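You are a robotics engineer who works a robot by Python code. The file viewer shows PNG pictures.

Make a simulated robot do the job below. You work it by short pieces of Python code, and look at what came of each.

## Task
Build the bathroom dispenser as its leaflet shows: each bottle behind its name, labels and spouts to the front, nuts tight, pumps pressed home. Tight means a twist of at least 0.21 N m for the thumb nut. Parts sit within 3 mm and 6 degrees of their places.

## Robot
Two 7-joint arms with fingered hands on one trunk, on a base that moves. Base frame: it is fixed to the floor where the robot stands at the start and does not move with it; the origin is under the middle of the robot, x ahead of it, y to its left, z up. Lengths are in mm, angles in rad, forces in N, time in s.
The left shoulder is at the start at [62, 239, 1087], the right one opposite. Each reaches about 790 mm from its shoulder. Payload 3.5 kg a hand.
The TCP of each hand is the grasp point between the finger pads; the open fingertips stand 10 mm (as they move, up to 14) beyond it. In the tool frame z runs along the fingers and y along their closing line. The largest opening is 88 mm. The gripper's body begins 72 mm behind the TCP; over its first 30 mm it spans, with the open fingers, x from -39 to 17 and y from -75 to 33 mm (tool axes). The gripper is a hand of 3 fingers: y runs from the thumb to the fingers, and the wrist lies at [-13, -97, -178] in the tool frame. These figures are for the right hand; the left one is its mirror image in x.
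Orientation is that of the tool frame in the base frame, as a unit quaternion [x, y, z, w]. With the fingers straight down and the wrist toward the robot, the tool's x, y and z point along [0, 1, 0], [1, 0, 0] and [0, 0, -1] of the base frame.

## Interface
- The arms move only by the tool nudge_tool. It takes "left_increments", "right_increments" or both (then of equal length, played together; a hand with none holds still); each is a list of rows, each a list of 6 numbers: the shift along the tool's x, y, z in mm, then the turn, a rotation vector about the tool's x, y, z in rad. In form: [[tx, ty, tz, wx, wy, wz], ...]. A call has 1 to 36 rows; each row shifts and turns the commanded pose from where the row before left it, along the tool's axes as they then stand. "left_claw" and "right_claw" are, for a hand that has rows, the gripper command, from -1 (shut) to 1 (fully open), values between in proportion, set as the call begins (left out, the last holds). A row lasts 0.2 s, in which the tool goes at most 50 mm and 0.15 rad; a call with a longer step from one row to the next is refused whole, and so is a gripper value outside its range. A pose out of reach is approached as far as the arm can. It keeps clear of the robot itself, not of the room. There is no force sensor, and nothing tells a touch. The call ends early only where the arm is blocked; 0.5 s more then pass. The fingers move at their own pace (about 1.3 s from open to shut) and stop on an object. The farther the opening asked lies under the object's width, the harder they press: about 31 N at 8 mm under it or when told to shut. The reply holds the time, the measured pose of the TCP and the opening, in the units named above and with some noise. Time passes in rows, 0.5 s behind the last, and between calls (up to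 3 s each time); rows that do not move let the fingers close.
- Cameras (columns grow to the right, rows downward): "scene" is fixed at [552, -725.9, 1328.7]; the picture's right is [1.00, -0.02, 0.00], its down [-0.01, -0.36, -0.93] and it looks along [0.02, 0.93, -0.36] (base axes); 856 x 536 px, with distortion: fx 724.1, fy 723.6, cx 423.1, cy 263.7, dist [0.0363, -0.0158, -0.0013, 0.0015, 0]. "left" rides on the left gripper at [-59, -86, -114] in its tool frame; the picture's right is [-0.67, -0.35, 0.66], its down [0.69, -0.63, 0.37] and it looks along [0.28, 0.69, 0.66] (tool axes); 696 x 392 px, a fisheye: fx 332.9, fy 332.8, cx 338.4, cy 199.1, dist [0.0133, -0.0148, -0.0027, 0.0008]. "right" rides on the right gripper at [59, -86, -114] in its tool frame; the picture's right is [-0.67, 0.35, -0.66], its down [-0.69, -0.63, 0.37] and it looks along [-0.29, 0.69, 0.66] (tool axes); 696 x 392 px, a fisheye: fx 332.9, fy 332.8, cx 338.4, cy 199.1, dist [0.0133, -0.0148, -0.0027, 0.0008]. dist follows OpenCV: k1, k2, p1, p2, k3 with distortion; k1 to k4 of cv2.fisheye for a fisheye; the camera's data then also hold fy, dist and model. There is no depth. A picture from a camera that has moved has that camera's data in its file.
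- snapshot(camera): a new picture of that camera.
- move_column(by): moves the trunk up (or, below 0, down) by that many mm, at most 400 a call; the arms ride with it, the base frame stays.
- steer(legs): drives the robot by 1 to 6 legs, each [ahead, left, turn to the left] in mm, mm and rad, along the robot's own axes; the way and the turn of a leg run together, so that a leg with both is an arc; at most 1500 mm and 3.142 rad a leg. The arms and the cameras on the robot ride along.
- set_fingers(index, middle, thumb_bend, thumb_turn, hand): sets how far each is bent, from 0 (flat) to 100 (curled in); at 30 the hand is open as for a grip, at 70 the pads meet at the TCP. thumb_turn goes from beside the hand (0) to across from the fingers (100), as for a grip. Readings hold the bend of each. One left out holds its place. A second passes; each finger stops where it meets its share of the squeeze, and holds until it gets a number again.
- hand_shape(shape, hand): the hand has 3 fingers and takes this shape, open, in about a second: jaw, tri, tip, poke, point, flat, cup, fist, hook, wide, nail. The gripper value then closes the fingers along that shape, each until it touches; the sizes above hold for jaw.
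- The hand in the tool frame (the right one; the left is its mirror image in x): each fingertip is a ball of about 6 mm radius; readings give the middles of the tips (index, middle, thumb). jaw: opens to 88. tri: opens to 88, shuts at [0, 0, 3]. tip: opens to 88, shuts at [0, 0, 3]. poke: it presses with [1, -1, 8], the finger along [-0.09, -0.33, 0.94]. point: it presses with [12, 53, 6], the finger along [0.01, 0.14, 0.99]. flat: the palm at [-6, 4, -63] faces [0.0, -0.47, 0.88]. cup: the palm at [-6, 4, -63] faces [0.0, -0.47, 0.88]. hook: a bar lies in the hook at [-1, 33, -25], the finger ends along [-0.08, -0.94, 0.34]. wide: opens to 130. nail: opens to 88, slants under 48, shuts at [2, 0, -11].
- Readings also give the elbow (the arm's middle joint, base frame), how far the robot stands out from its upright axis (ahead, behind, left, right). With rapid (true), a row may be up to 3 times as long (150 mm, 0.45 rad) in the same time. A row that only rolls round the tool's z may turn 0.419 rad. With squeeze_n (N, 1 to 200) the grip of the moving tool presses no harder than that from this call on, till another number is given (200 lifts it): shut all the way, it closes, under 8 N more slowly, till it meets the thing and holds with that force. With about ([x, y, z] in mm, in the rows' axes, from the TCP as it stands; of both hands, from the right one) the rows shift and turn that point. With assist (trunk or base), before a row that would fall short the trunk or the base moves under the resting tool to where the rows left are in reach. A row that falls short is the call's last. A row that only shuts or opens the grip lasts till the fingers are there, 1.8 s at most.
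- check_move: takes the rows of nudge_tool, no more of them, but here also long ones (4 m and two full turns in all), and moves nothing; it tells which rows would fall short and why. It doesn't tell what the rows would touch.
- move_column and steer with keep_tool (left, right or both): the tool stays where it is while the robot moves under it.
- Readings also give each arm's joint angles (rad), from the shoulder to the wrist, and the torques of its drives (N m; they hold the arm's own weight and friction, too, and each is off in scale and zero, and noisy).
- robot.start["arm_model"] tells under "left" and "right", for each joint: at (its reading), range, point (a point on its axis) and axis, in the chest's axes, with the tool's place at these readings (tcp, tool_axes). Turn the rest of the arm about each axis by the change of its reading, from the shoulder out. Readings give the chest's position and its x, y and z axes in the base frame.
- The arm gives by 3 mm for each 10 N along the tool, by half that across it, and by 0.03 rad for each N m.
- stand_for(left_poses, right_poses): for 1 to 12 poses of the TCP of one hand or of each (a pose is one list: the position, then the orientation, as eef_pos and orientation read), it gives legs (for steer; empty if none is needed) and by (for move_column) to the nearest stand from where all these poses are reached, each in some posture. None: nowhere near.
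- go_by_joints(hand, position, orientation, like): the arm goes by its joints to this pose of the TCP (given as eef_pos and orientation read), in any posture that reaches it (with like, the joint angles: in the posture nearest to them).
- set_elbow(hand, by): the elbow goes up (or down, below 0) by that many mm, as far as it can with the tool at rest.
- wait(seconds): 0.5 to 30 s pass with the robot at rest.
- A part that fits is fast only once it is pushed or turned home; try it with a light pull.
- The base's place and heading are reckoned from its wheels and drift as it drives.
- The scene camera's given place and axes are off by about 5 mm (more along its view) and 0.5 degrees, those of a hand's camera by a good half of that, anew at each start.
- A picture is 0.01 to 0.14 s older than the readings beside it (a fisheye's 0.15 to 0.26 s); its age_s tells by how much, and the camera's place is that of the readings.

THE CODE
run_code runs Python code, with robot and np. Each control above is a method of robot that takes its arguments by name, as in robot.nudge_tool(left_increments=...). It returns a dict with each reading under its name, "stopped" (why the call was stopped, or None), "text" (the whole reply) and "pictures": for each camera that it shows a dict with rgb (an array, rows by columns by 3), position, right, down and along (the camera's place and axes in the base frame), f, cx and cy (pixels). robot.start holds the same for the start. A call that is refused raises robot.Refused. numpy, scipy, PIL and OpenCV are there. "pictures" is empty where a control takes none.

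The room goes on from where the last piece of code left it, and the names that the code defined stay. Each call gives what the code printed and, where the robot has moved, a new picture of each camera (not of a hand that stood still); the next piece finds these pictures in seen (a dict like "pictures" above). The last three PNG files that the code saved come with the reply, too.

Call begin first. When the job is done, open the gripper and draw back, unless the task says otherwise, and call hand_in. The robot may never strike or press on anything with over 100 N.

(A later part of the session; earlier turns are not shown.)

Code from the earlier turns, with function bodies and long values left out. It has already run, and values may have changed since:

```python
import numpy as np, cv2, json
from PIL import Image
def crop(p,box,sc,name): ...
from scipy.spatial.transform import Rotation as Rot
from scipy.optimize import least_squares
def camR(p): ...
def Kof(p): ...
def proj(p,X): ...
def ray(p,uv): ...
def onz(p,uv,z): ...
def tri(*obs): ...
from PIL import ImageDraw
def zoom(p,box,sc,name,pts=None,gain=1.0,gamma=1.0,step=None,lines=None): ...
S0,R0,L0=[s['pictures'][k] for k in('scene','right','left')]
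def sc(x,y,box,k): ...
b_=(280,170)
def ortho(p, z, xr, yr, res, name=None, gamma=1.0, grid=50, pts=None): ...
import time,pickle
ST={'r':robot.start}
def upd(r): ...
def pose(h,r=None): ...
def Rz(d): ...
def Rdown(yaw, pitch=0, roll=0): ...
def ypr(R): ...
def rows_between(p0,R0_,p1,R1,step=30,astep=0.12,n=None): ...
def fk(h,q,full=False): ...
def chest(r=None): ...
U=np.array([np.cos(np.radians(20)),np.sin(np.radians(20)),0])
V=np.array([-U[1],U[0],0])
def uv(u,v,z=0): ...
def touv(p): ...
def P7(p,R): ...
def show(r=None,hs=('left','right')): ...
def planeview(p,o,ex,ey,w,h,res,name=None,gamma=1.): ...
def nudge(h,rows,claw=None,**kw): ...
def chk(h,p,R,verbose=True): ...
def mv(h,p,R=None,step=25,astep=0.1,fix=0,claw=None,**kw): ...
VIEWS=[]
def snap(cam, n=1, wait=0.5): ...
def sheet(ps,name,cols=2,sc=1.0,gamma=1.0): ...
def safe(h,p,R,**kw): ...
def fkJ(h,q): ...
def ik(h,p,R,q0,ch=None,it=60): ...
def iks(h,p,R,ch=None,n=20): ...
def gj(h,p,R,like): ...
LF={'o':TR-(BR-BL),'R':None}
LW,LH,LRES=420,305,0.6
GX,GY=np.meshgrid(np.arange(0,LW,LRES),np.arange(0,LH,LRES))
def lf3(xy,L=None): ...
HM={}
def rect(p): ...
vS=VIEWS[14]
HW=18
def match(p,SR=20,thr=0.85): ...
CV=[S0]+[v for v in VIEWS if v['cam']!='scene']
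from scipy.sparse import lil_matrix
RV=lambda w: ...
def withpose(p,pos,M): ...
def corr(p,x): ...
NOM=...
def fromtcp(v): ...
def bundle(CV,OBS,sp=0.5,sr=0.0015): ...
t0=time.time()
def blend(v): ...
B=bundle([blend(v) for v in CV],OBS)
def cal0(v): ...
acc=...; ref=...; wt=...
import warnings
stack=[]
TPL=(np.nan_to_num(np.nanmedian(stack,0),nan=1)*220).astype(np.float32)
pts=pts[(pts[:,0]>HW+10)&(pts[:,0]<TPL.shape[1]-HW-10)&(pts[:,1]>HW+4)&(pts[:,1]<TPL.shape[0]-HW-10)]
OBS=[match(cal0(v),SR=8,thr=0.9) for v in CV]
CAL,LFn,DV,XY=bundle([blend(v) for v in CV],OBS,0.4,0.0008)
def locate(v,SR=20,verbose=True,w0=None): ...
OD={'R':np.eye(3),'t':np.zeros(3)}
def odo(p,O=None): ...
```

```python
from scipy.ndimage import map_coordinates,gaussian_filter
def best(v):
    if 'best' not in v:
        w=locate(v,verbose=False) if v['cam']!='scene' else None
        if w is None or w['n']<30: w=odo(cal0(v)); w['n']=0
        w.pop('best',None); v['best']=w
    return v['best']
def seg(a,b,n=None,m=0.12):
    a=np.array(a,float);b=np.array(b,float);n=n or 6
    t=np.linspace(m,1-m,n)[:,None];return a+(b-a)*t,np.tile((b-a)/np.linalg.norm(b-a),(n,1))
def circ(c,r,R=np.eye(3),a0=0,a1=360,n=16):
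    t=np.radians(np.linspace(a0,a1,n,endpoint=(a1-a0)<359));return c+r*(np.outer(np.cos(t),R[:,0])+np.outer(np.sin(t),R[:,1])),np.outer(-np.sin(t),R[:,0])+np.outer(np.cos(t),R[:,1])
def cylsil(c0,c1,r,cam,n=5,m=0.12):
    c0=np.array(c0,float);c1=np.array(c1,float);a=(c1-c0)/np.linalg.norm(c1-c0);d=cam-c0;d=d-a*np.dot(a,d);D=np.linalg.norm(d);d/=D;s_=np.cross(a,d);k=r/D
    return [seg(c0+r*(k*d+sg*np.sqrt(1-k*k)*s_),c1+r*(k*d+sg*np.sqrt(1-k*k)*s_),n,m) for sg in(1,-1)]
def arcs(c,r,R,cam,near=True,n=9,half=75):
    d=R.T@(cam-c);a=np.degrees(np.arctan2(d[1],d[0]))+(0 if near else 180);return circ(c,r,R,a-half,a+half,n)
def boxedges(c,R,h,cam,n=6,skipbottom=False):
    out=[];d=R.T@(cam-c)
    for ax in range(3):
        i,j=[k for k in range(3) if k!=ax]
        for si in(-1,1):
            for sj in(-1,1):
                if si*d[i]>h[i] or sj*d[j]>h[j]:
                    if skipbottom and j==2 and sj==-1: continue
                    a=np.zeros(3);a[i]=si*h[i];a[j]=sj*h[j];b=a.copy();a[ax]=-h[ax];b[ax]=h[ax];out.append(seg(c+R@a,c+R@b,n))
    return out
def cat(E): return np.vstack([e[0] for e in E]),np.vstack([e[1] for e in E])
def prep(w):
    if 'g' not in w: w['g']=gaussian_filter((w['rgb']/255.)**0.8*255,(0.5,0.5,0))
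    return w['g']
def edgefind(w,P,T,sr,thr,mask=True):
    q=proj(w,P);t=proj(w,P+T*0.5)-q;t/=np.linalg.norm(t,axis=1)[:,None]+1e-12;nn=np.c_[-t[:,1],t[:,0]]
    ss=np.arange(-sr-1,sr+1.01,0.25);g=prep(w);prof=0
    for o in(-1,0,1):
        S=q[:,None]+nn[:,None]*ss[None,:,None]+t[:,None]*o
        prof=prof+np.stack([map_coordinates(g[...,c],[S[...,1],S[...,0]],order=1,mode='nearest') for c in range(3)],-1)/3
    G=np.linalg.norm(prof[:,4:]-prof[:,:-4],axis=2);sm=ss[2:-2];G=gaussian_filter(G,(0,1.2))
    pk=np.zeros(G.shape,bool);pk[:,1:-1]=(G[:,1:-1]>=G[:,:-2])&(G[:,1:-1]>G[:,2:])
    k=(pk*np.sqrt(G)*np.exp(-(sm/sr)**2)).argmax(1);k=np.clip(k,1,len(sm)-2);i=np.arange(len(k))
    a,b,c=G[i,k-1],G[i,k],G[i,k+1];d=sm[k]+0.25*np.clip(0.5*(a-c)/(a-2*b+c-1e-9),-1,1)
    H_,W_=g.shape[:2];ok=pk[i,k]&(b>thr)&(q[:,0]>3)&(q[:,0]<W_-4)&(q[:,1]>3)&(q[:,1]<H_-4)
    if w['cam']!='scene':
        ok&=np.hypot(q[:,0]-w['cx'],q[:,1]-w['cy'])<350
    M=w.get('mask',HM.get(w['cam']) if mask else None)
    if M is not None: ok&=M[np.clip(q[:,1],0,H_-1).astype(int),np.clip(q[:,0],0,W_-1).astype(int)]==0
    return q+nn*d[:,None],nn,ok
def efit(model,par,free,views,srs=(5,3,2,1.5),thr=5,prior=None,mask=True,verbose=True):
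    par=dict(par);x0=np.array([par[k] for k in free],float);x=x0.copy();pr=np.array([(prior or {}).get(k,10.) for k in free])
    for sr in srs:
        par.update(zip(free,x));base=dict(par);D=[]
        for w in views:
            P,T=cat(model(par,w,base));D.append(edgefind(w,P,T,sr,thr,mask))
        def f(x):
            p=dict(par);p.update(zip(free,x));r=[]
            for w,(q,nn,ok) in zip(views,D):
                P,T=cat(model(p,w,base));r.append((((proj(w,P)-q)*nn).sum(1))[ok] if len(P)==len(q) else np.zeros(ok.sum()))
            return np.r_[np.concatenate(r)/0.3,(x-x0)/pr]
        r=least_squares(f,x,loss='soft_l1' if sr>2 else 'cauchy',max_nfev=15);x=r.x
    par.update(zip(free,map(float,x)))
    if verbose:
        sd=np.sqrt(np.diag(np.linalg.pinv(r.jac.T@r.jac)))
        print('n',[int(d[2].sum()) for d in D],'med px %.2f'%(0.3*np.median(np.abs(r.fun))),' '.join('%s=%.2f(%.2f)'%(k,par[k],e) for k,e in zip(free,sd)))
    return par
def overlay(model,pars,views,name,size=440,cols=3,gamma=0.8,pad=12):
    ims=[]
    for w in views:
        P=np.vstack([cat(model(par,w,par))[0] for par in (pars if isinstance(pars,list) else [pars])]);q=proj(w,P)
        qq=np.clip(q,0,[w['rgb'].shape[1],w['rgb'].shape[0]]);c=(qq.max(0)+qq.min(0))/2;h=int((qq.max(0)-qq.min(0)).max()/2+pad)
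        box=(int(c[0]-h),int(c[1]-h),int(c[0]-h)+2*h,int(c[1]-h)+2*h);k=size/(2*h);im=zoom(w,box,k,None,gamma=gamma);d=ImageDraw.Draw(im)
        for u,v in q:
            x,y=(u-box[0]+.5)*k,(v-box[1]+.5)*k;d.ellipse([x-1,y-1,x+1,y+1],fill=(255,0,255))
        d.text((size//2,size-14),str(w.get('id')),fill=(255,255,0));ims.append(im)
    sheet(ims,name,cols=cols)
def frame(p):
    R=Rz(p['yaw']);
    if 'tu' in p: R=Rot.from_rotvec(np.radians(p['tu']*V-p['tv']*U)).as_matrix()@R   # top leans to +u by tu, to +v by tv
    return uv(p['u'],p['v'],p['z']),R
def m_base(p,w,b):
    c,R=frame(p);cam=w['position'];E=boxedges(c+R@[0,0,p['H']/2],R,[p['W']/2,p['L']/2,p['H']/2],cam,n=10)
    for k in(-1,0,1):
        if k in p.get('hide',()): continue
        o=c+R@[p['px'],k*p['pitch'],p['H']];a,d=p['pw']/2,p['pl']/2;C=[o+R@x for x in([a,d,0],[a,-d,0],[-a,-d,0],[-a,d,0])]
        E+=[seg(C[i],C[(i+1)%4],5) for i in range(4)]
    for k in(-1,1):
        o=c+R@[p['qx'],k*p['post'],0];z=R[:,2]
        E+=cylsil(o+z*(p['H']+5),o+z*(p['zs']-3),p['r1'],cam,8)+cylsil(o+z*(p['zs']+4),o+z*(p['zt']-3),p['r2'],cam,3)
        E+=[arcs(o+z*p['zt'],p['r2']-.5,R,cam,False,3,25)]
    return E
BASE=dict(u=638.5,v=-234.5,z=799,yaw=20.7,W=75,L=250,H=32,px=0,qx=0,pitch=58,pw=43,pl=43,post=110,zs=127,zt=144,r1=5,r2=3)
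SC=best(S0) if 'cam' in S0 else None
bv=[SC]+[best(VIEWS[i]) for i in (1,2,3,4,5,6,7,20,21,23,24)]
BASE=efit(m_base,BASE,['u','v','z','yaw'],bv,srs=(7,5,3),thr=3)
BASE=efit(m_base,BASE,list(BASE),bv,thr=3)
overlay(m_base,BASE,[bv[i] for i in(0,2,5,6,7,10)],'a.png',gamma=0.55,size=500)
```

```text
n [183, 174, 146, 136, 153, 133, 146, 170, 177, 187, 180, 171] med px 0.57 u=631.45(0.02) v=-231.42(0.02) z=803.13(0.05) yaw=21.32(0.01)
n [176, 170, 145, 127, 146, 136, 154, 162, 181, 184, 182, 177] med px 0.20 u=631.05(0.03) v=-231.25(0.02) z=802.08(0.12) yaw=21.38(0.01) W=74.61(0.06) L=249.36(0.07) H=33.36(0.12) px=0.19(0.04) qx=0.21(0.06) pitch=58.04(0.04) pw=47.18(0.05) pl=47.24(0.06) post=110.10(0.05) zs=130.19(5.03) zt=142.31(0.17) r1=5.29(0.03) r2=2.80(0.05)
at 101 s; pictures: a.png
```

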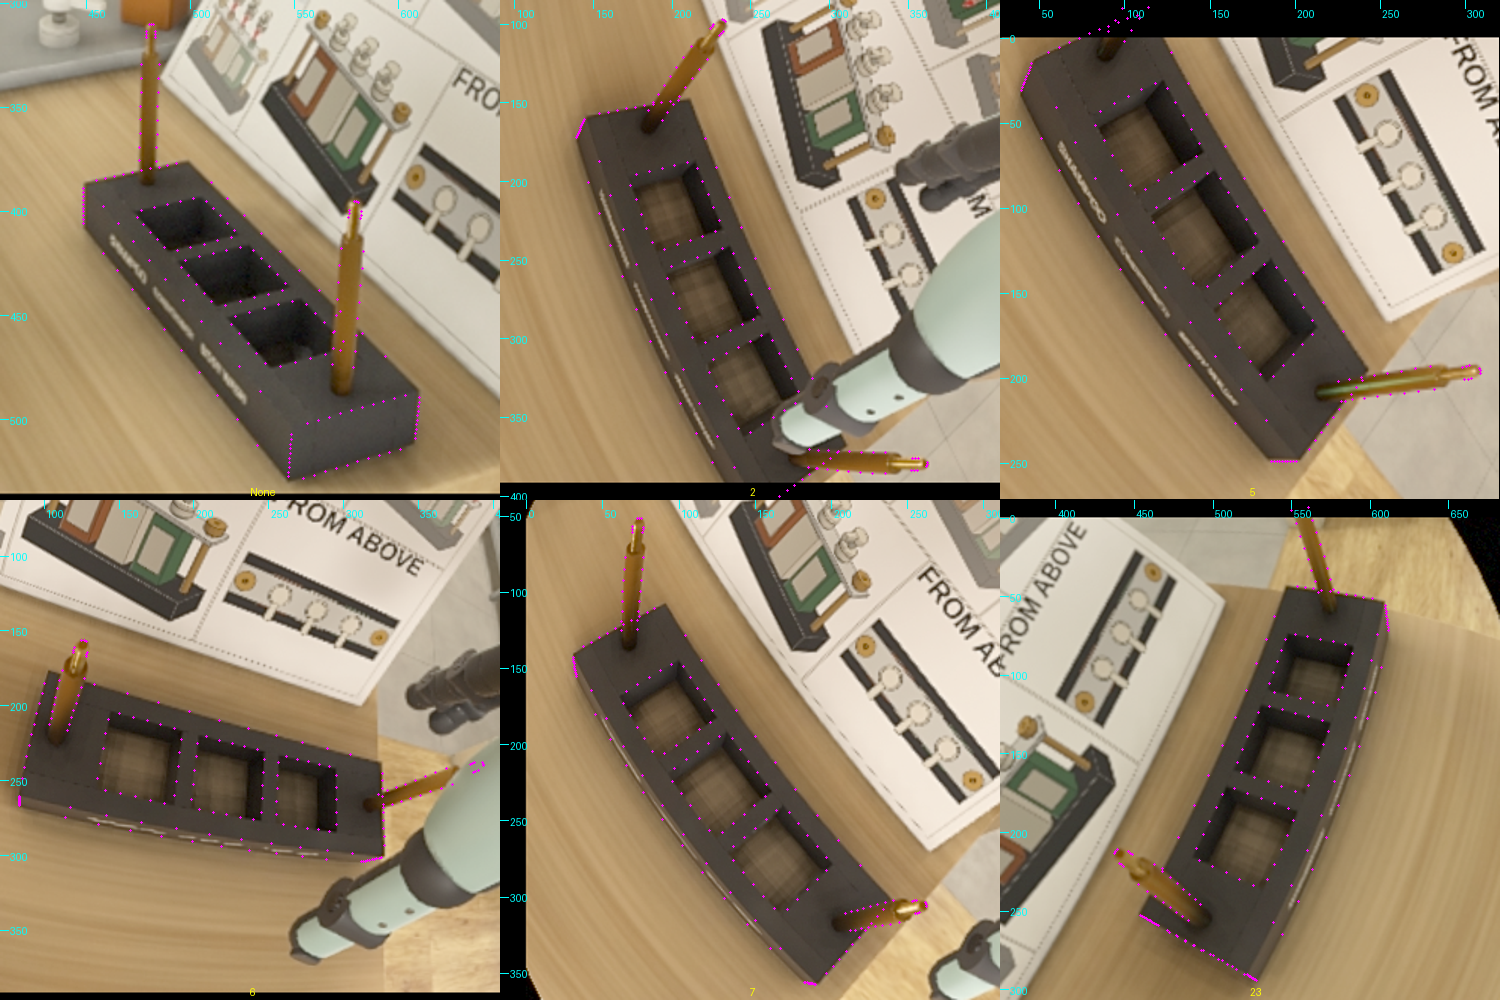

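```python
def m_bot(p,w,b):
    c,R=frame(p);cam=w['position'];z=R[:,2]
    E=boxedges(c+z*p['H']/2,R,[p['W']/2,p['L']/2,p['H']/2],cam,n=7)
    E+=cylsil(c+z*(p['H']+2),c+z*(p['zt']-2),p['r'],cam,3)+[arcs(c+z*p['zt'],p['r']-.7,R,cam,False,5,55)]
    return E
tv=[SC]+[best(VIEWS[i]) for i in (8,9,10,15,16)]
X,e=tri((SC,sc(1027,322,b_,5)),(tv[3],(351,185)));print(touv(X),e)
X,e=tri((SC,sc(743,142,b_,5)),(tv[1],(345,123)));print(touv(X),e)
X,e=tri((SC,sc(443,100,b_,5)),(tv[2],(250,343)));print(touv(X),e)
sheet([zoom(VIEWS[8],(290,0,570,300),2.4,None),zoom(VIEWS[9],(230,30,570,392),2,None),zoom(VIEWS[10],(220,130,520,392),2.3,None),zoom(VIEWS[15],(290,0,600,330),2.2,None)],'a.png')
```

```text
[768.125 166.131 938.036] [1.8, 1.8]
[760.57  408.786 938.619] [0.1, 0.1]
[669.327 518.265 936.508] [1.2, 1.2]
at 101 s; pictures: a.png
```

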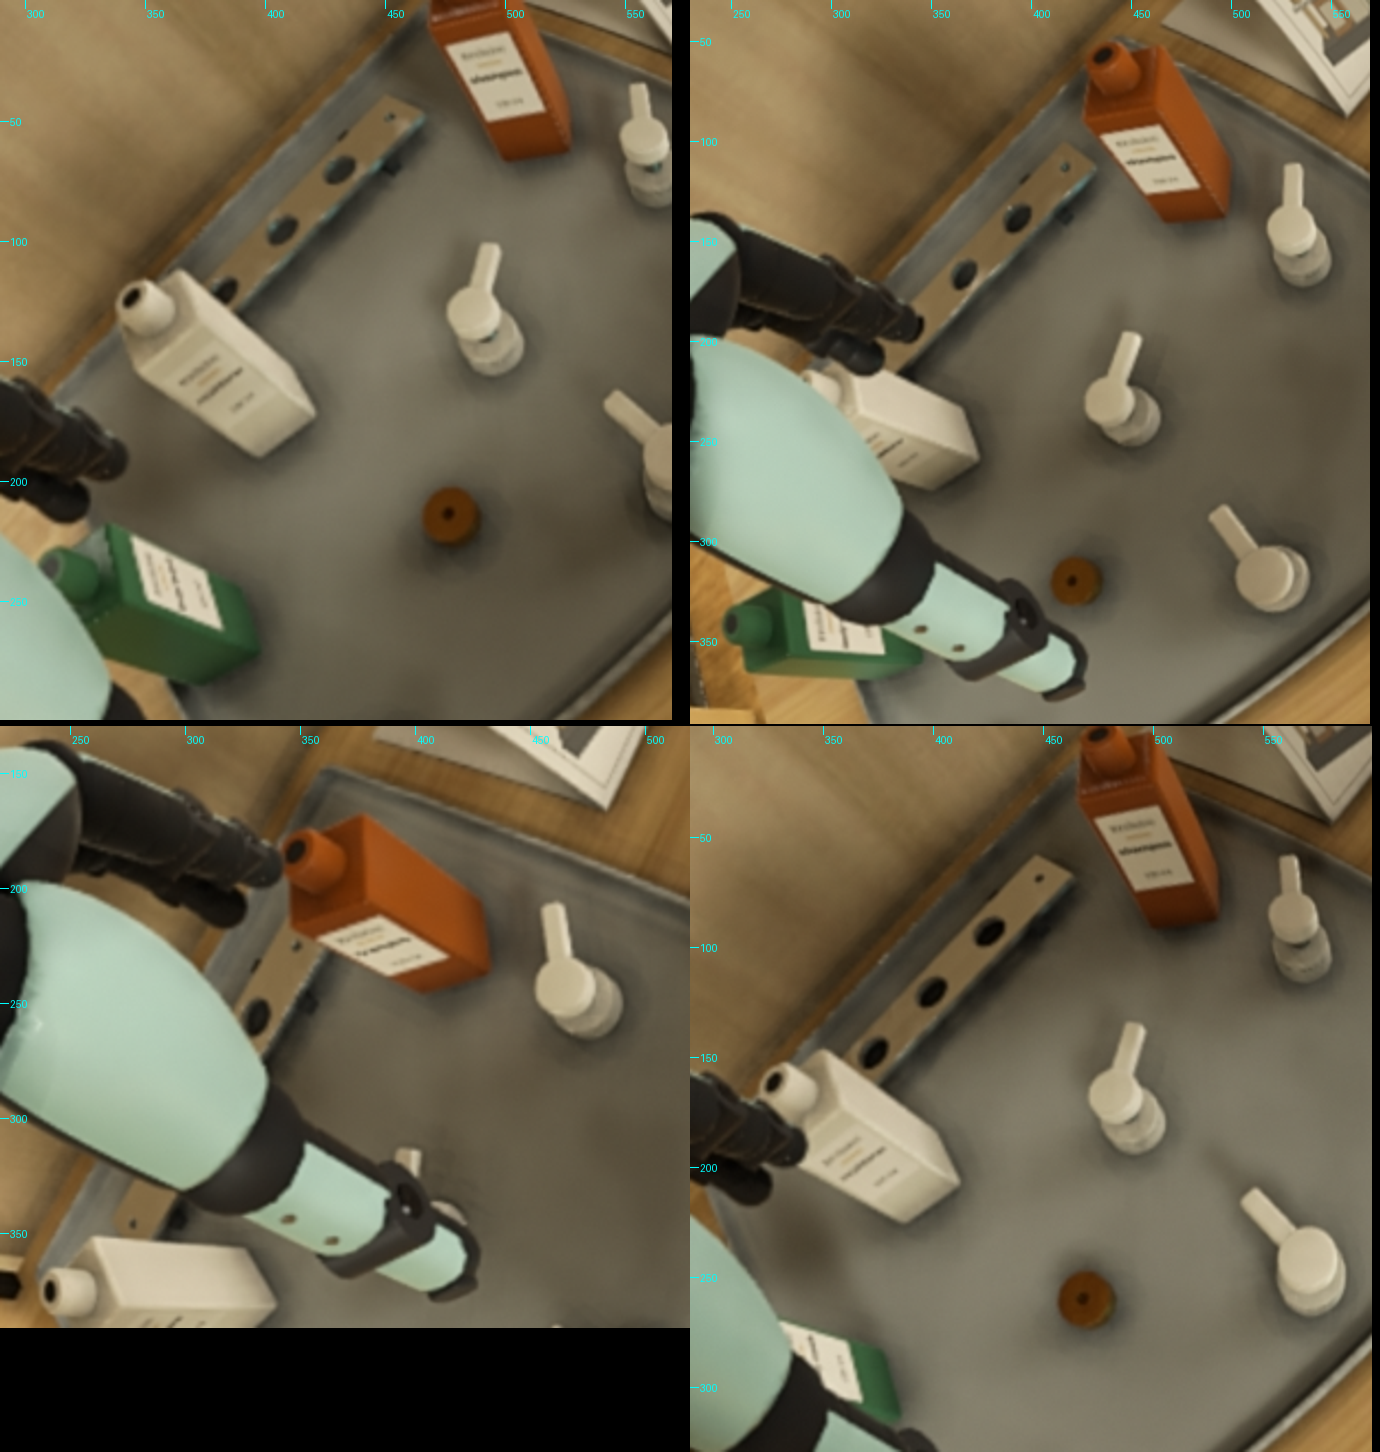

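```python
BO=dict(u=768,v=165,z=806,yaw=-30,W=44,L=44,H=112,r=12,zt=132)
BW=dict(BO,u=760.5,v=408.8,yaw=7);BG=dict(BO,u=669,v=518,yaw=88)
out=[]
for Bt in(BO,BW,BG):
    Bt.update(efit(m_bot,Bt,['u','v','yaw'],tv,srs=(6,4,3),thr=4))
    Bt.update(efit(m_bot,Bt,list(Bt),tv,srs=(4,3,2,1.5),thr=4))
overlay(m_bot,BO,tv,'a.png',size=400);overlay(m_bot,BW,tv,'b.png',size=400);overlay(m_bot,BG,tv[:3],'c.png',size=400)
```

```text
n [73, 42, 72, 63, 68, 73] med px 0.52 u=769.00(0.06) v=166.81(0.05) yaw=-29.24(0.17)
n [71, 42, 69, 63, 67, 67] med px 0.30 u=769.16(0.11) v=166.71(0.07) z=804.19(0.20) yaw=-28.99(0.19) W=43.18(0.20) L=43.21(0.16) H=113.05(0.20) r=11.87(0.10) zt=132.66(0.29)
n [73, 74, 32, 54, 57, 50] med px 0.45 u=761.50(0.09) v=410.15(0.07) yaw=8.04(0.19)
n [71, 72, 31, 52, 57, 47] med px 0.31 u=761.56(0.18) v=410.08(0.13) z=804.59(0.31) yaw=8.63(0.27) W=44.71(0.23) L=43.41(0.23) H=113.99(0.27) r=12.08(0.12) zt=133.30(0.33)
n [74, 54, 56, 0, 11, 0] med px 0.48 u=666.78(0.10) v=512.88(0.10) yaw=96.63(0.24)
n [72, 54, 51, 0, 11, 0] med px 0.33 u=667.42(0.22) v=513.30(0.22) z=803.34(0.34) yaw=97.00(0.36) W=42.76(0.35) L=42.93(0.25) H=114.37(0.30) r=11.98(0.17) zt=133.46(0.38)
at 101 s; pictures: a.png, b.png, c.png
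```

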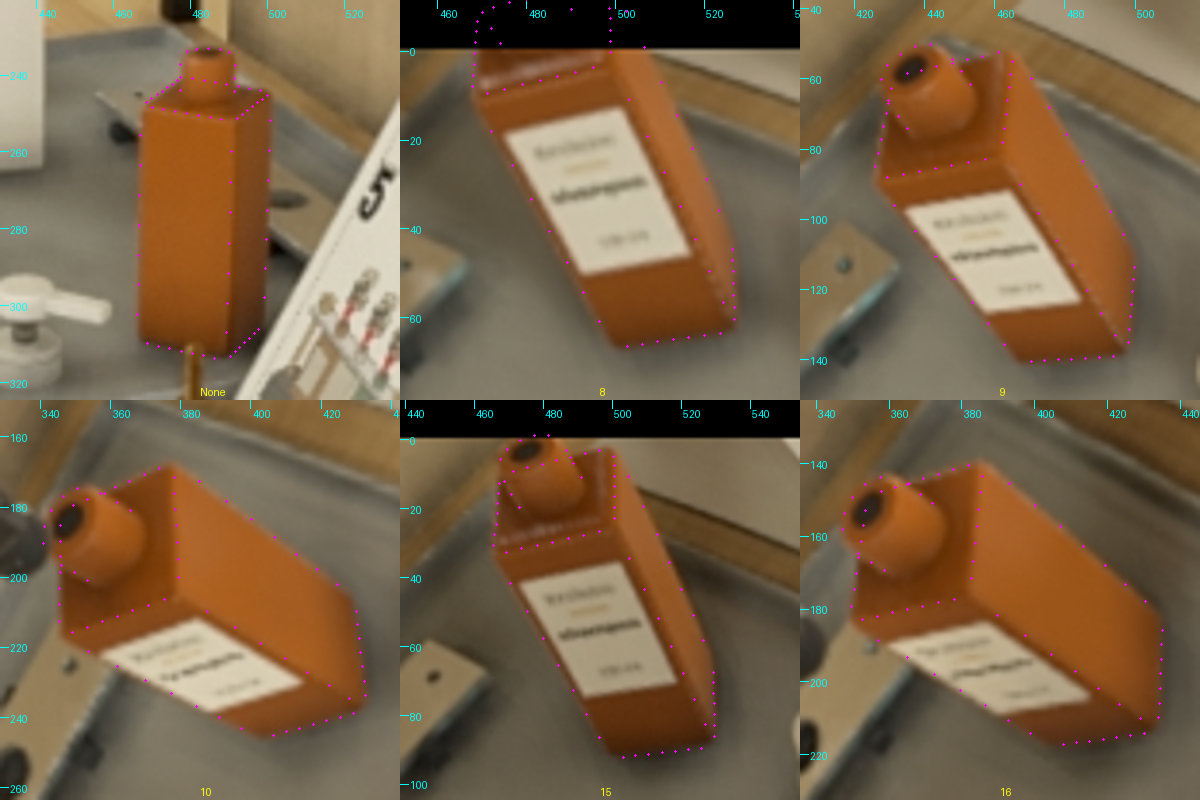

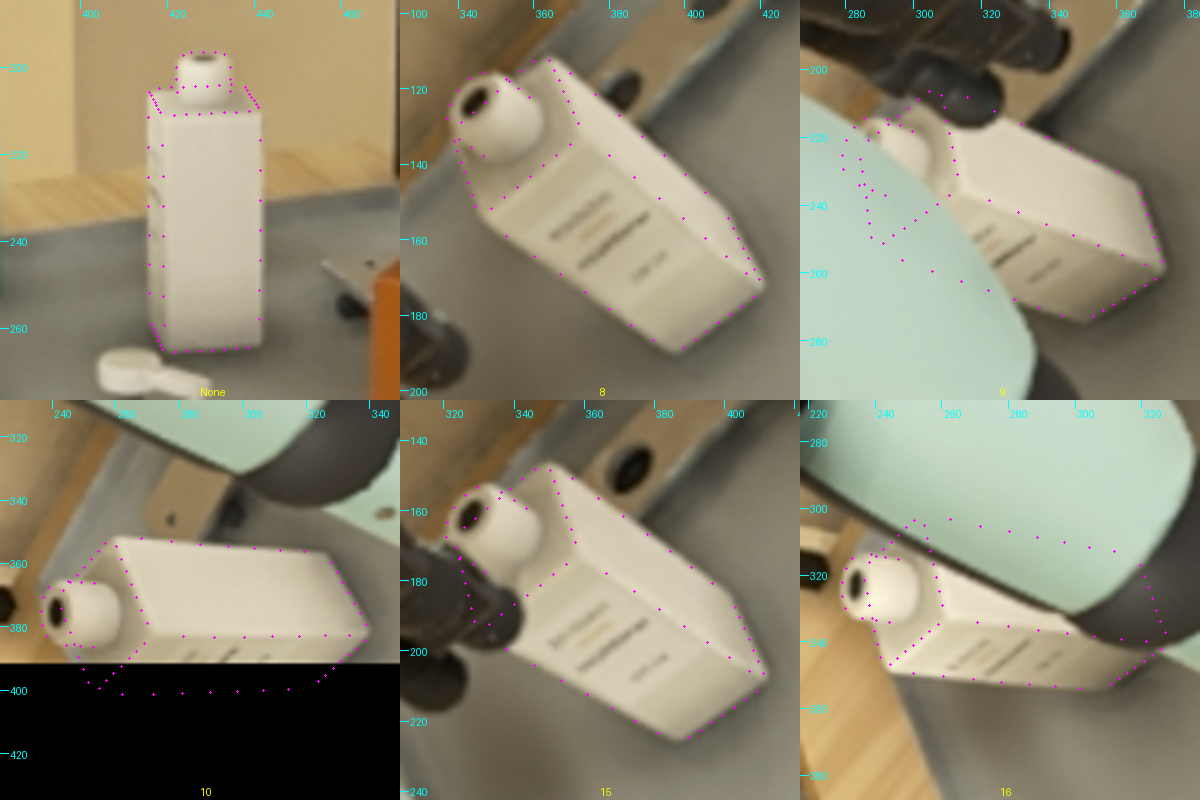

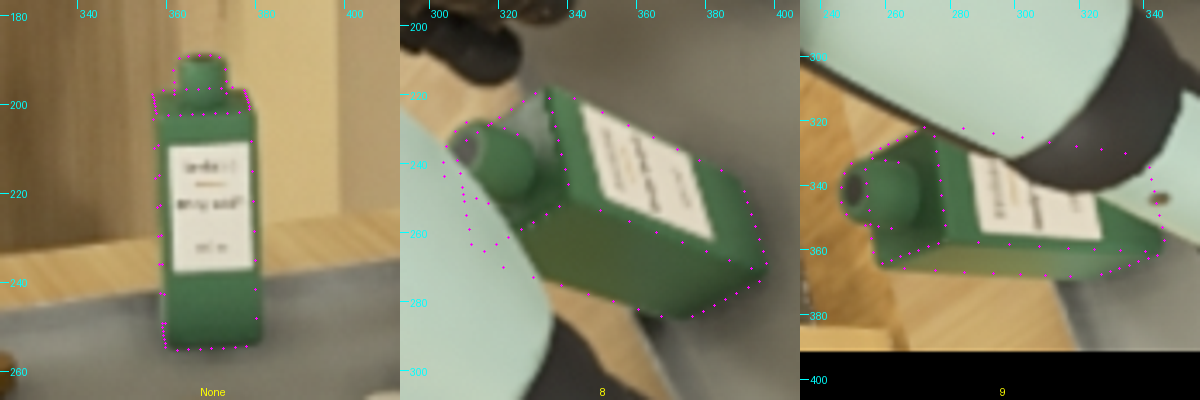

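```python
c=touv(onz(SC,(250,245),802));print('corner',c)
for q in[(271,349),(280,436),(286,517)]:
    d=touv(ray(SC,q)[0]);o=touv(SC['position']);print(q,'if same u',o+d*(c[0]-o[0])/d[0],'if same v',o+d*(c[1]-o[1])/d[1])
w=best(VIEWS[25]);print('edge',[touv(onz(w,q,802)) for q in[(629,150),(625,80),(612,300)]],'cam',touv(w['position']))
for q in[(627,225),(602,340),(672,214)]:
    print([touv(onz(w,q,z)).round() for z in(200,260,300)])
def chest_at(u,v,z):
    f=(1241-z)/(1241-1088.8);tilt=np.radians(3.1+f*9.4);Rc=Rz(20.3)@Rot.from_euler('y',tilt).as_matrix()
    return uv(u-16+50*f,v,z),Rc
T={'orange':(uv(769,167,899),Rdown(-29)),'white':(uv(761,410,899),Rdown(8.6)),'green':(uv(667,513,899),Rdown(97)),'greenup':(uv(667,513,1050),Rdown(97)),'p1':(uv(630,-173,905),Rdown(21.4)),'p3':(uv(632,-289,905),Rdown(21.4)),'p3up':(uv(632,-289,960),Rdown(21.4)),'plate':(uv(885,313,818),Rdown(20))}
for st in[(170,-100,1150),(170,-100,1090),(170,-150,1150),(170,-60,1150)]:
    ch=chest_at(*st);print(st)
    for k,(p,R) in T.items():
        q,e,m,el=ik('left',p,R,[0.7,0.7,-0.5,1.9,1.3,-1.8,1.3],ch);print('  ',k,q.round(2),round(e,1),round(m,2),touv(el).round())
```

```text
corner [437.552 651.411 802.   ]
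(271, 349) if same u [437.552 458.537 642.075] if same v [462.161 651.411 542.573]
(280, 436) if same u [437.552 438.897 446.756] if same v [465.071 651.411 303.917]
(286, 517) if same u [437.552 457.334 222.538] if same v [462.336 651.411  61.258]
edge [array([ 451.774, -106.289,  802.   ]), array([ 454.415, -189.355,  802.   ]), array([446.858,  42.002, 802.   ])] cam [ 520.863   38.216 1147.882]
[array([ 318., -149.,  200.]), array([ 331., -138.,  260.]), array([ 340., -130.,  300.])]
[array([313., 155., 200.]), array([326., 147., 260.]), array([335., 142., 300.])]
[array([ 176., -203.,  200.]), array([ 198., -188.,  260.]), array([ 213., -178.,  300.])]
(170, -100, 1150)
   orange [ 0.88  0.8  -0.33  1.34  1.71 -1.54 -0.09] 0.0 1.15 [ 442.  313. 1014.]
   white [ 0.73  1.   -0.07  1.07  1.55 -1.4  -0.  ] 0.0 1.04 [ 394.  369. 1034.]
   green [ 0.57  1.17 -0.18  1.34  1.15 -1.89  1.93] 0.0 0.97 [ 348.  401. 1049.]
   greenup [ 0.9   1.47 -0.44  1.36  1.58 -2.09  2.02] 0.0 0.77 [ 354.  417. 1156.]
   p1 [ 1.4   0.3  -1.22  1.74  1.34 -2.11  2.33] 0.0 0.67 [ 530.  124. 1067.]
   p3 [ 1.65 -0.04 -1.35  1.24  1.37 -1.85  2.25] 0.0 0.36 [ 512.    6. 1112.]
   p3up [ 1.8   0.02 -1.34  1.28  1.53 -1.88  2.27] 0.0 0.42 [ 518.    7. 1158.]
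   plate [ 1.28  0.63 -0.94  0.18  1.77 -0.82 -0.15] 24.6 0.15 [ 516.  229. 1071.]
(170, -100, 1090)
   orange [ 0.96  0.9  -0.28  1.49  1.82 -1.68  0.09] 0.0 1.03 [460. 332. 974.]
   white [ 0.76  1.11  0.02  1.23  1.65 -1.56  0.16] 0.0 1.19 [400. 387. 991.]
   green [ 0.6   1.39 -0.2   1.47  1.4  -1.97  2.03] 0.0 0.89 [ 348.  423. 1040.]
   greenup [ 1.12  1.63 -0.57  1.38  1.76 -2.16  2.03] 0.0 0.71 [ 360.  418. 1139.]
   p1 [ 1.81  0.42 -1.38  1.85  1.62 -1.99  2.48] 0.0 0.52 [ 565.  121. 1113.]
   p3 [ 1.89  0.05 -1.35  1.36  1.6  -1.93  2.36] 0.0 0.45 [ 539.    8. 1106.]
   p3up [ 2.05  0.1  -1.35  1.36  1.75 -1.92  2.34] 0.0 0.5 [ 534.    8. 1155.]
   plate [ 1.15  0.76 -0.29  0.73  1.18 -1.2   0.24] 0.0 0.69 [504. 284. 989.]
(170, -150, 1150)
   orange [ 0.86  0.84 -0.26  1.25  1.78 -1.58 -0.21] 0.0 1.08 [ 435.  275. 1019.]
   white [ 0.84  1.   -0.02  0.8   1.58 -1.41 -0.23] 0.0 0.76 [ 412.  314. 1052.]
   green [ 0.61  1.16 -0.15  1.14  1.06 -1.73  1.71] 0.0 1.11 [ 356.  349. 1054.]
   greenup [ 0.89  1.39 -0.29  1.15  1.4  -2.01  1.77] 0.0 0.85 [ 366.  361. 1140.]
   p1 [ 1.32  0.45 -1.18  1.89  1.34 -2.14  2.31] 0.0 0.62 [ 524.  123. 1057.]
   p3 [ 1.52  0.11 -1.27  1.48  1.34 -2.    2.3 ] 0.0 0.51 [ 526.    9. 1087.]
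   p3up [ 1.72  0.18 -1.31  1.52  1.54 -1.98  2.34] 0.0 0.58 [ 536.    8. 1149.]
   plate [ 1.16  0.68 -0.46  0.33  1.33 -0.94 -0.11] 54.9 0.3 [ 499.  210. 1059.]
(170, -60, 1150)
   orange [ 0.91  0.76 -0.39  1.38  1.66 -1.51  0.  ] 0.0 1.13 [ 451.  341. 1012.]
   white [ 0.7   0.99 -0.11  1.23  1.51 -1.39  0.15] 0.0 1.19 [ 388.  409. 1026.]
   green [ 0.57  1.17 -0.24  1.47  1.22 -2.01  2.11] 0.0 0.85 [ 347.  441. 1049.]
   greenup [ 1.    1.53 -0.61  1.49  1.7  -2.13  2.19] 0.0 0.73 [ 353.  457. 1174.]
   p1 [ 1.47  0.19 -1.25  1.59  1.34 -2.06  2.32] 0.0 0.59 [ 529.  125. 1077.]
   p3 [ 1.77 -0.18 -1.42  0.99  1.42 -1.7   2.16] 0.0 0.22 [ 489.    1. 1130.]
   p3up [ 1.89 -0.13 -1.39  1.04  1.56 -1.76  2.17] 0.0 0.27 [ 494.    4. 1169.]
   plate [ 1.24  0.55 -0.39  0.28  1.15 -0.89 -0.  ] 0.0 0.24 [ 517.  260. 1066.]
at 101 s; pictures: none, as the robot has not moved
```

```python
print(safe('left',uv(600,150,1130),Rdown(0)))
print(safe('right',uv(400,-500,1000),Rdown(10)) and safe('right',uv(300,-490,920),Rdown(10)))
r=upd(robot.steer(legs=[[35,-100,0]]))
r=upd(robot.move_column(by=-110));r=upd(robot.wait(seconds=1.5));show()
_snap=snap
def snap(cam,n=1,wait=0.5):
    v=_snap(cam,n,wait);v['OD']=dict(OD);return v
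v=snap('left',2);w=locate(v)
```

```text
True
True
left xyz [ 578.1  266.5 1021.7] uvz [ 634.4   52.7 1021.7] ypr [-0.   -0.24 -0.08] gap 87.9 q [1.384, 1.246, -0.913, 2.253, 1.672, -1.593, 1.477]
right xyz [ 517.3 -437.4  811.1] uvz [ 336.5 -587.9  811.1] ypr [ 9.49 -0.01 -0.16] gap 87.6 q [-1.096, 0.703, 0.639, 2.311, 1.278, -0.759, 0.195]
t 112.0 base [195.6, -32.3, 0.356] trunk [-209.0, 245.0] chest [213.2, -26.5, 1132.8] [0.9257, 0.3433, -0.1588]
locate 26 n 121 res 0.034 tcp true-read (uvz) [ 0.45 -1.39 -0.07] rot mrad [-0.6 -0.4  0.8]
at 113 s; pictures: scene, right, left
```

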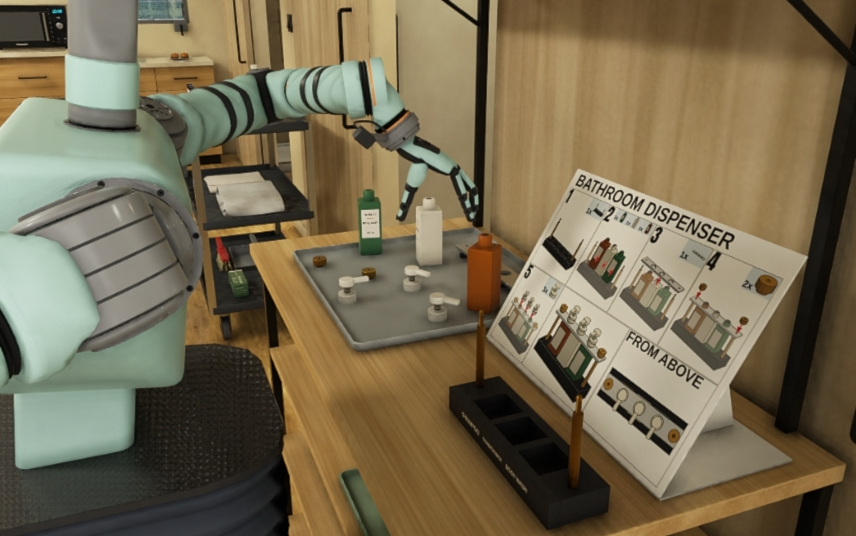

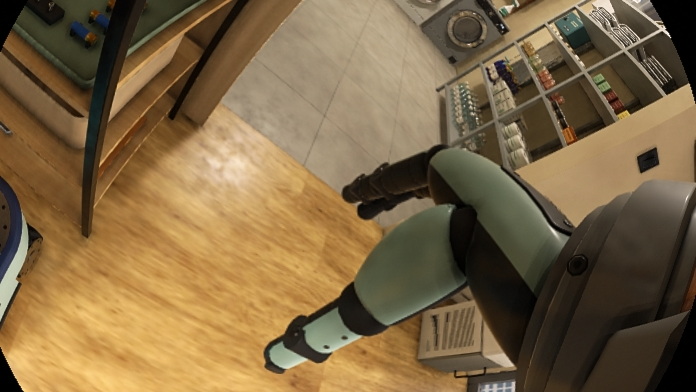

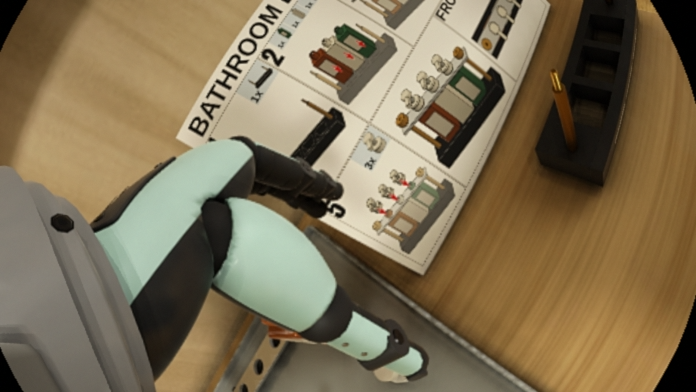

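```python
OD['t']=uv(0.3,-1.2,0)
def toodo(p,R): return OD['R'].T@(np.array(p,float)-OD['t']),OD['R'].T@R
def wpose(h):
    p,R=pose(h);return OD['R']@p+OD['t'],OD['R']@R
def go(h,p,R=None,**kw):
    if R is None: R=wpose(h)[1]
    return safe(h,*toodo(p,R),**kw)
def ws(h):
    p,R=wpose(h);r=ST['r'];print(h,'uvz',touv(p).round(2),'ypr',ypr(R).round(2),'gap',r[h+'_finger_gap'],'q',np.round(r[h+'_joint angles'],2),'elbow',touv(np.array(r[h+'_elbow'])).round())
go('left',uv(769,166.7,1010),Rdown(-29))
go('left',uv(769,166.7,960),Rdown(-29),fix=1)
v1=snap('left',2);w=locate(v1);ws('left');s1=snap('scene',1)
P=efit(m_bot,BO,['u','v','yaw'],[best(v1),SC]);overlay(m_bot,P,[best(v1),best(s1)],'a.png',cols=2,size=600,pad=40)
```

```text
locate 27 n 54 res 0.032 tcp true-read (uvz) [ 1.14 -1.45  0.36] rot mrad [-0.3  0.5 -1.3]
left uvz [767.95 164.44 958.6 ] ypr [-29.07  -0.24   0.27] gap 87.9 q [ 1.13  1.11 -0.72  1.46  1.99 -1.36  0.  ] elbow [ 453.  356. 1093.]
n [2, 73] med px 0.22 u=769.48(0.18) v=166.47(0.22) yaw=-28.30(0.54)
at 119 s; pictures: scene, left, a.png
```

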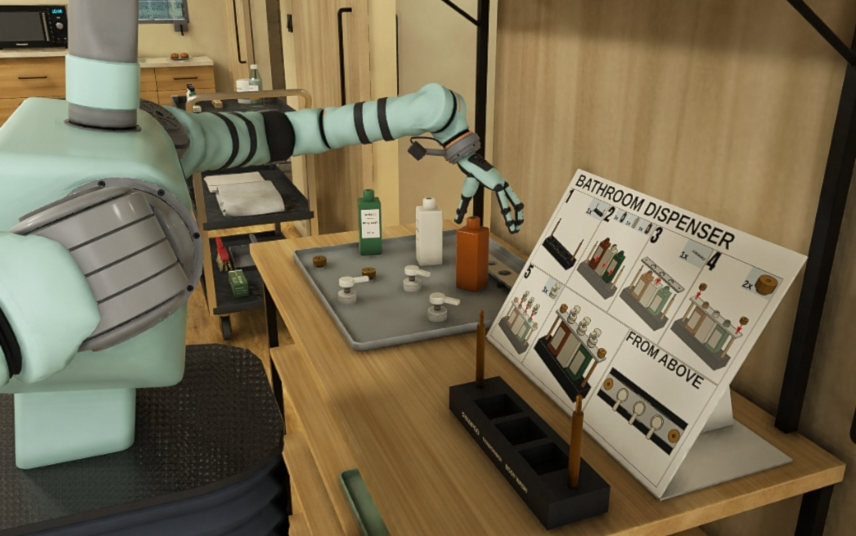

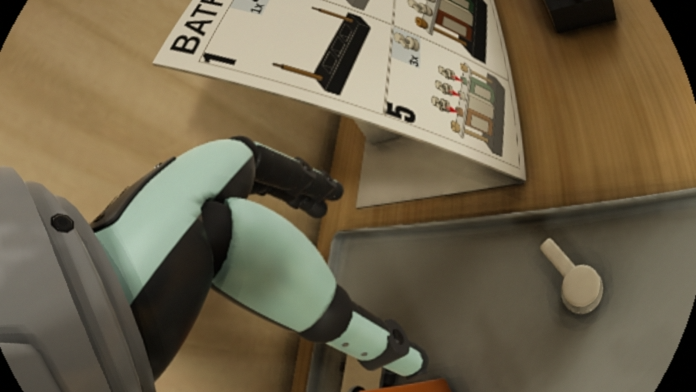

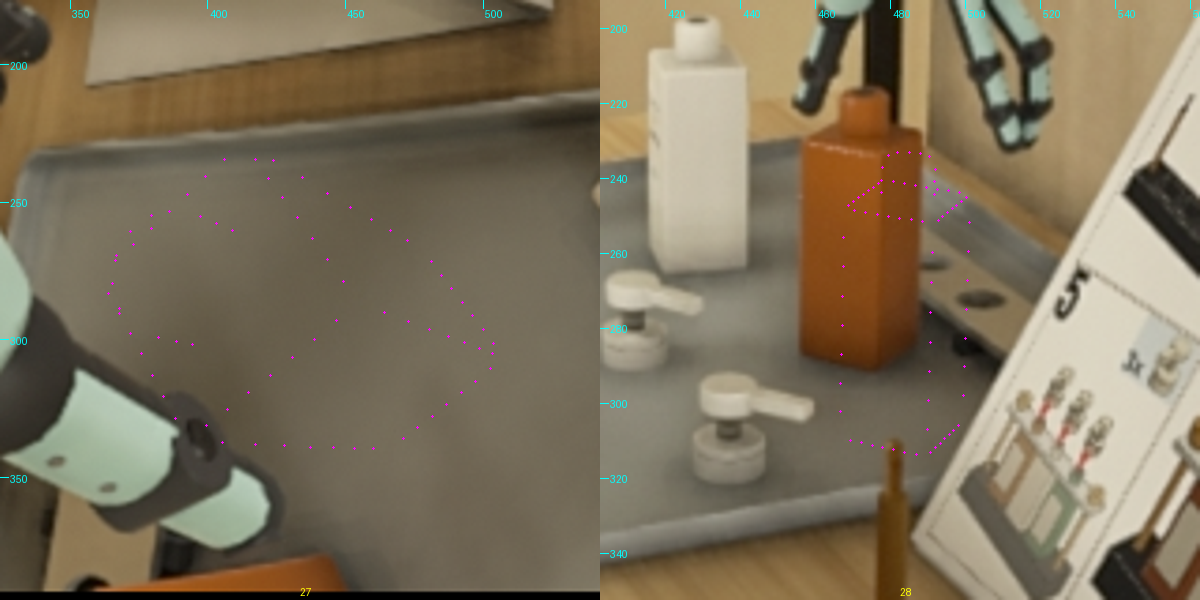

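```python
print(touv(onz(SC,(473,218),937)))
go('left',uv(765,165,1030),Rdown(-29))
go('left',uv(690,230,1020),Rdown(-10))
v1=snap('left',2);w=locate(v1);ws('left');s1=snap('scene',2)
d=np.abs(s1['rgb'].astype(int)-vS['rgb']).max(2)
sheet([zoom(vS,(280,170,660,536),1.8,None),zoom(s1,(280,170,660,536),1.8,None),zoom(np.repeat(np.clip(d*4,0,255)[...,None],3,2),(280,170,660,536),1.8,None)],'a.png')
```

```text
[790.545 261.179 937.   ]
locate 29 n 46 res 0.033 tcp true-read (uvz) [ 1.8  -0.78 -0.12] rot mrad [-0.3  0.4  1.1]
left uvz [ 689.61  230.2  1021.1 ] ypr [-9.98 -0.16 -0.01] gap 87.9 q [ 1.01  1.55 -0.64  1.84  2.   -1.24  0.4 ] elbow [ 359.  421. 1160.]
at 124 s; pictures: scene, left, a.png
```

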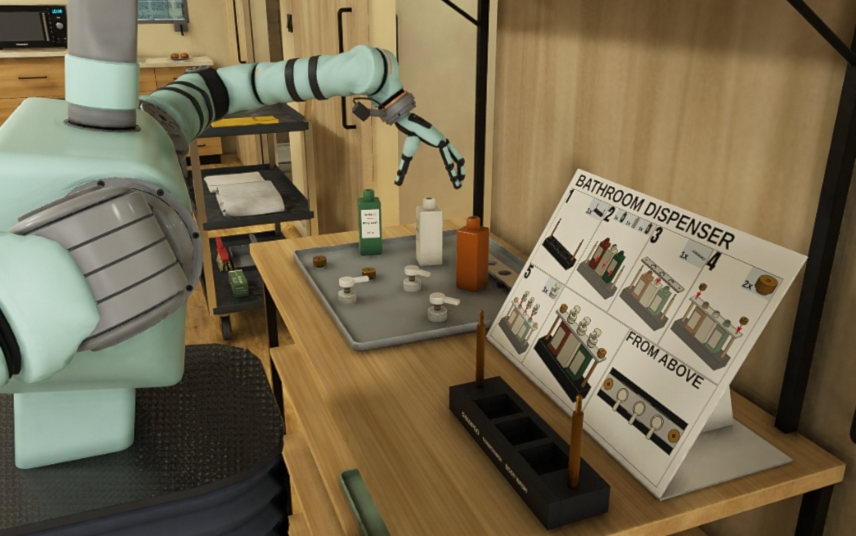

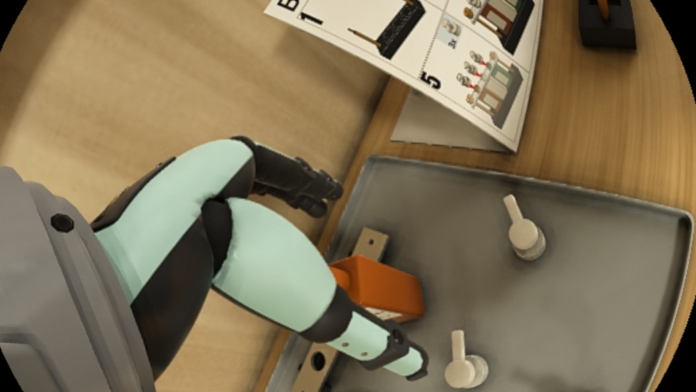

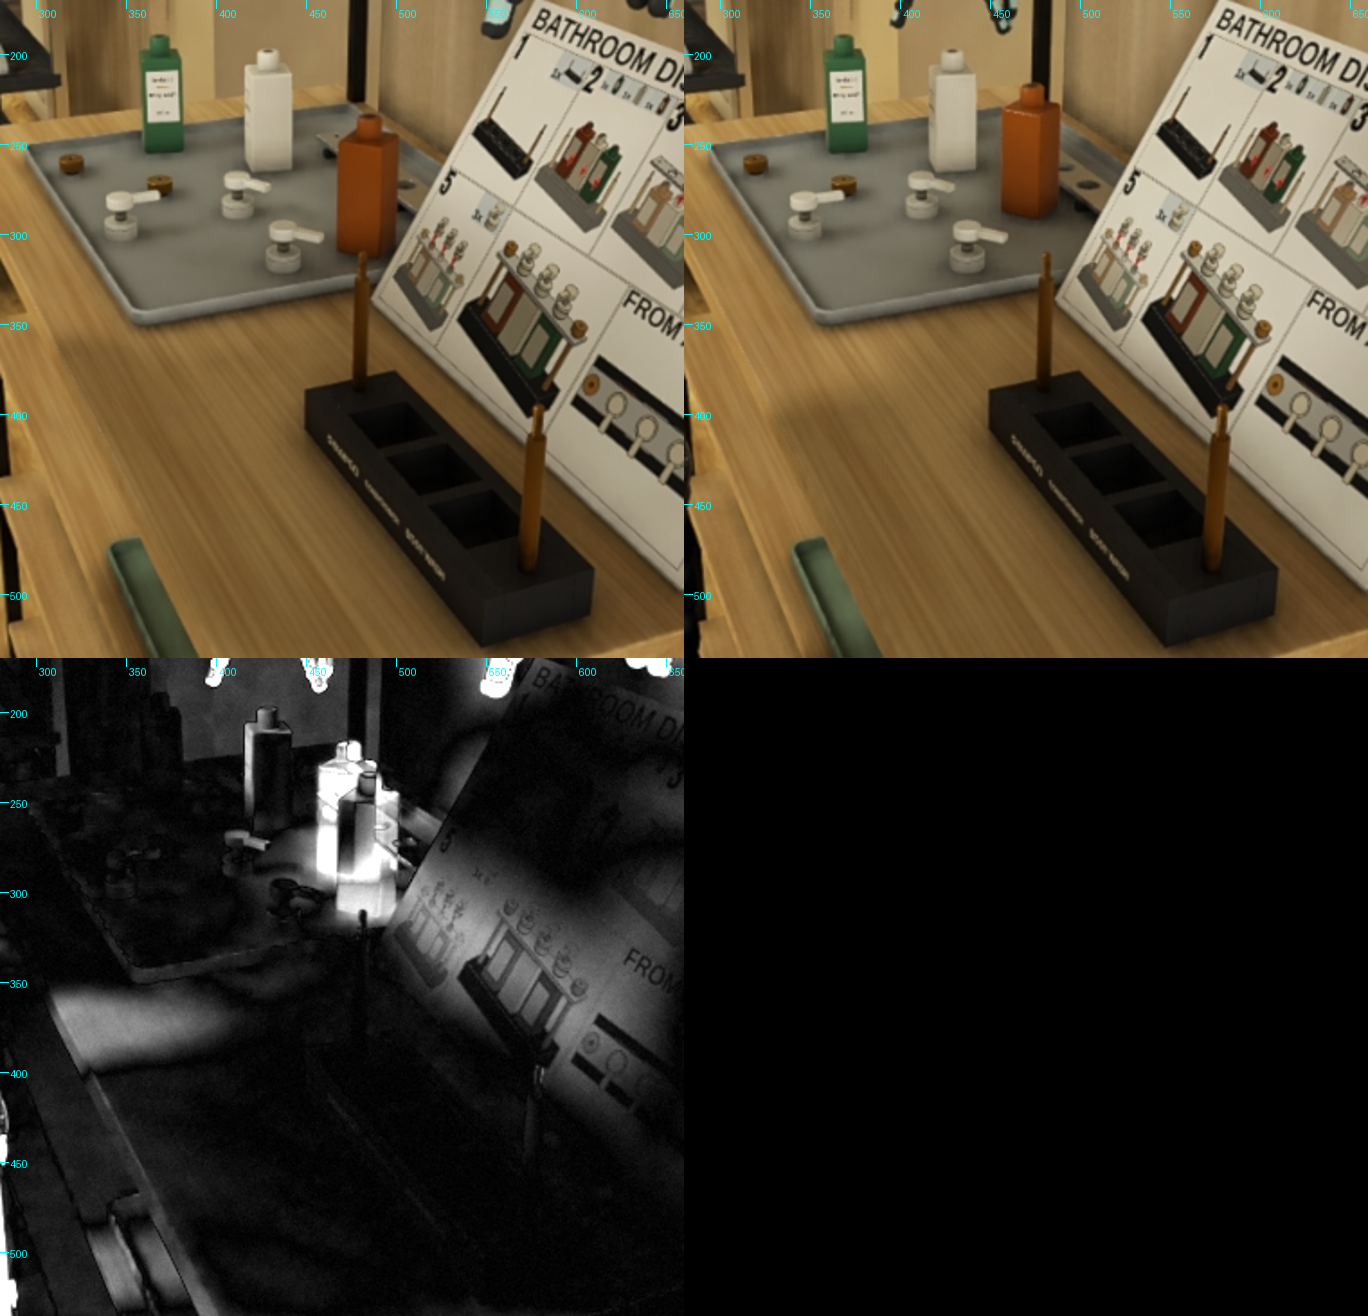

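```python
OD['t']=uv(1.0,-1.2,0)
BO.update(u=790,v=261,yaw=-42,W=43.5,L=43.5,H=113.5,zt=133,z=804.3,r=12)
go('left',uv(700,290,1020),Rdown(0));v2=snap('left',2)
vw=[best(v1),best(v2),best(s1)]
BO=efit(m_bot,BO,['u','v','yaw'],vw,srs=(6,4,3,2,1.5));overlay(m_bot,BO,vw,'a.png',size=450,pad=20)
go('left',uv(BO['u'],BO['v'],1010),Rdown(BO['yaw']))
go('left',uv(BO['u'],BO['v'],960),Rdown(BO['yaw']))
v3=snap('left',2);s3=snap('scene',2);ws('left')
vw=[best(v3),best(s3)]
P=efit(m_bot,BO,['u','v','yaw'],vw);overlay(m_bot,P,vw,'b.png',cols=2,size=600,pad=40)
```

```text
n [37, 69, 70] med px 0.28 u=790.19(0.10) v=261.68(0.07) yaw=-32.76(0.23)
left uvz [791.55 261.88 959.5 ] ypr [-32.67   0.05  -0.16] gap 87.9 q [ 1.14  1.1  -0.63  1.08  2.2  -1.54 -0.36] elbow [ 455.  356. 1094.]
n [62, 69] med px 0.31 u=789.96(0.09) v=261.41(0.06) yaw=-31.89(0.15)
at 130 s; pictures: scene, left, a.png, b.png
```

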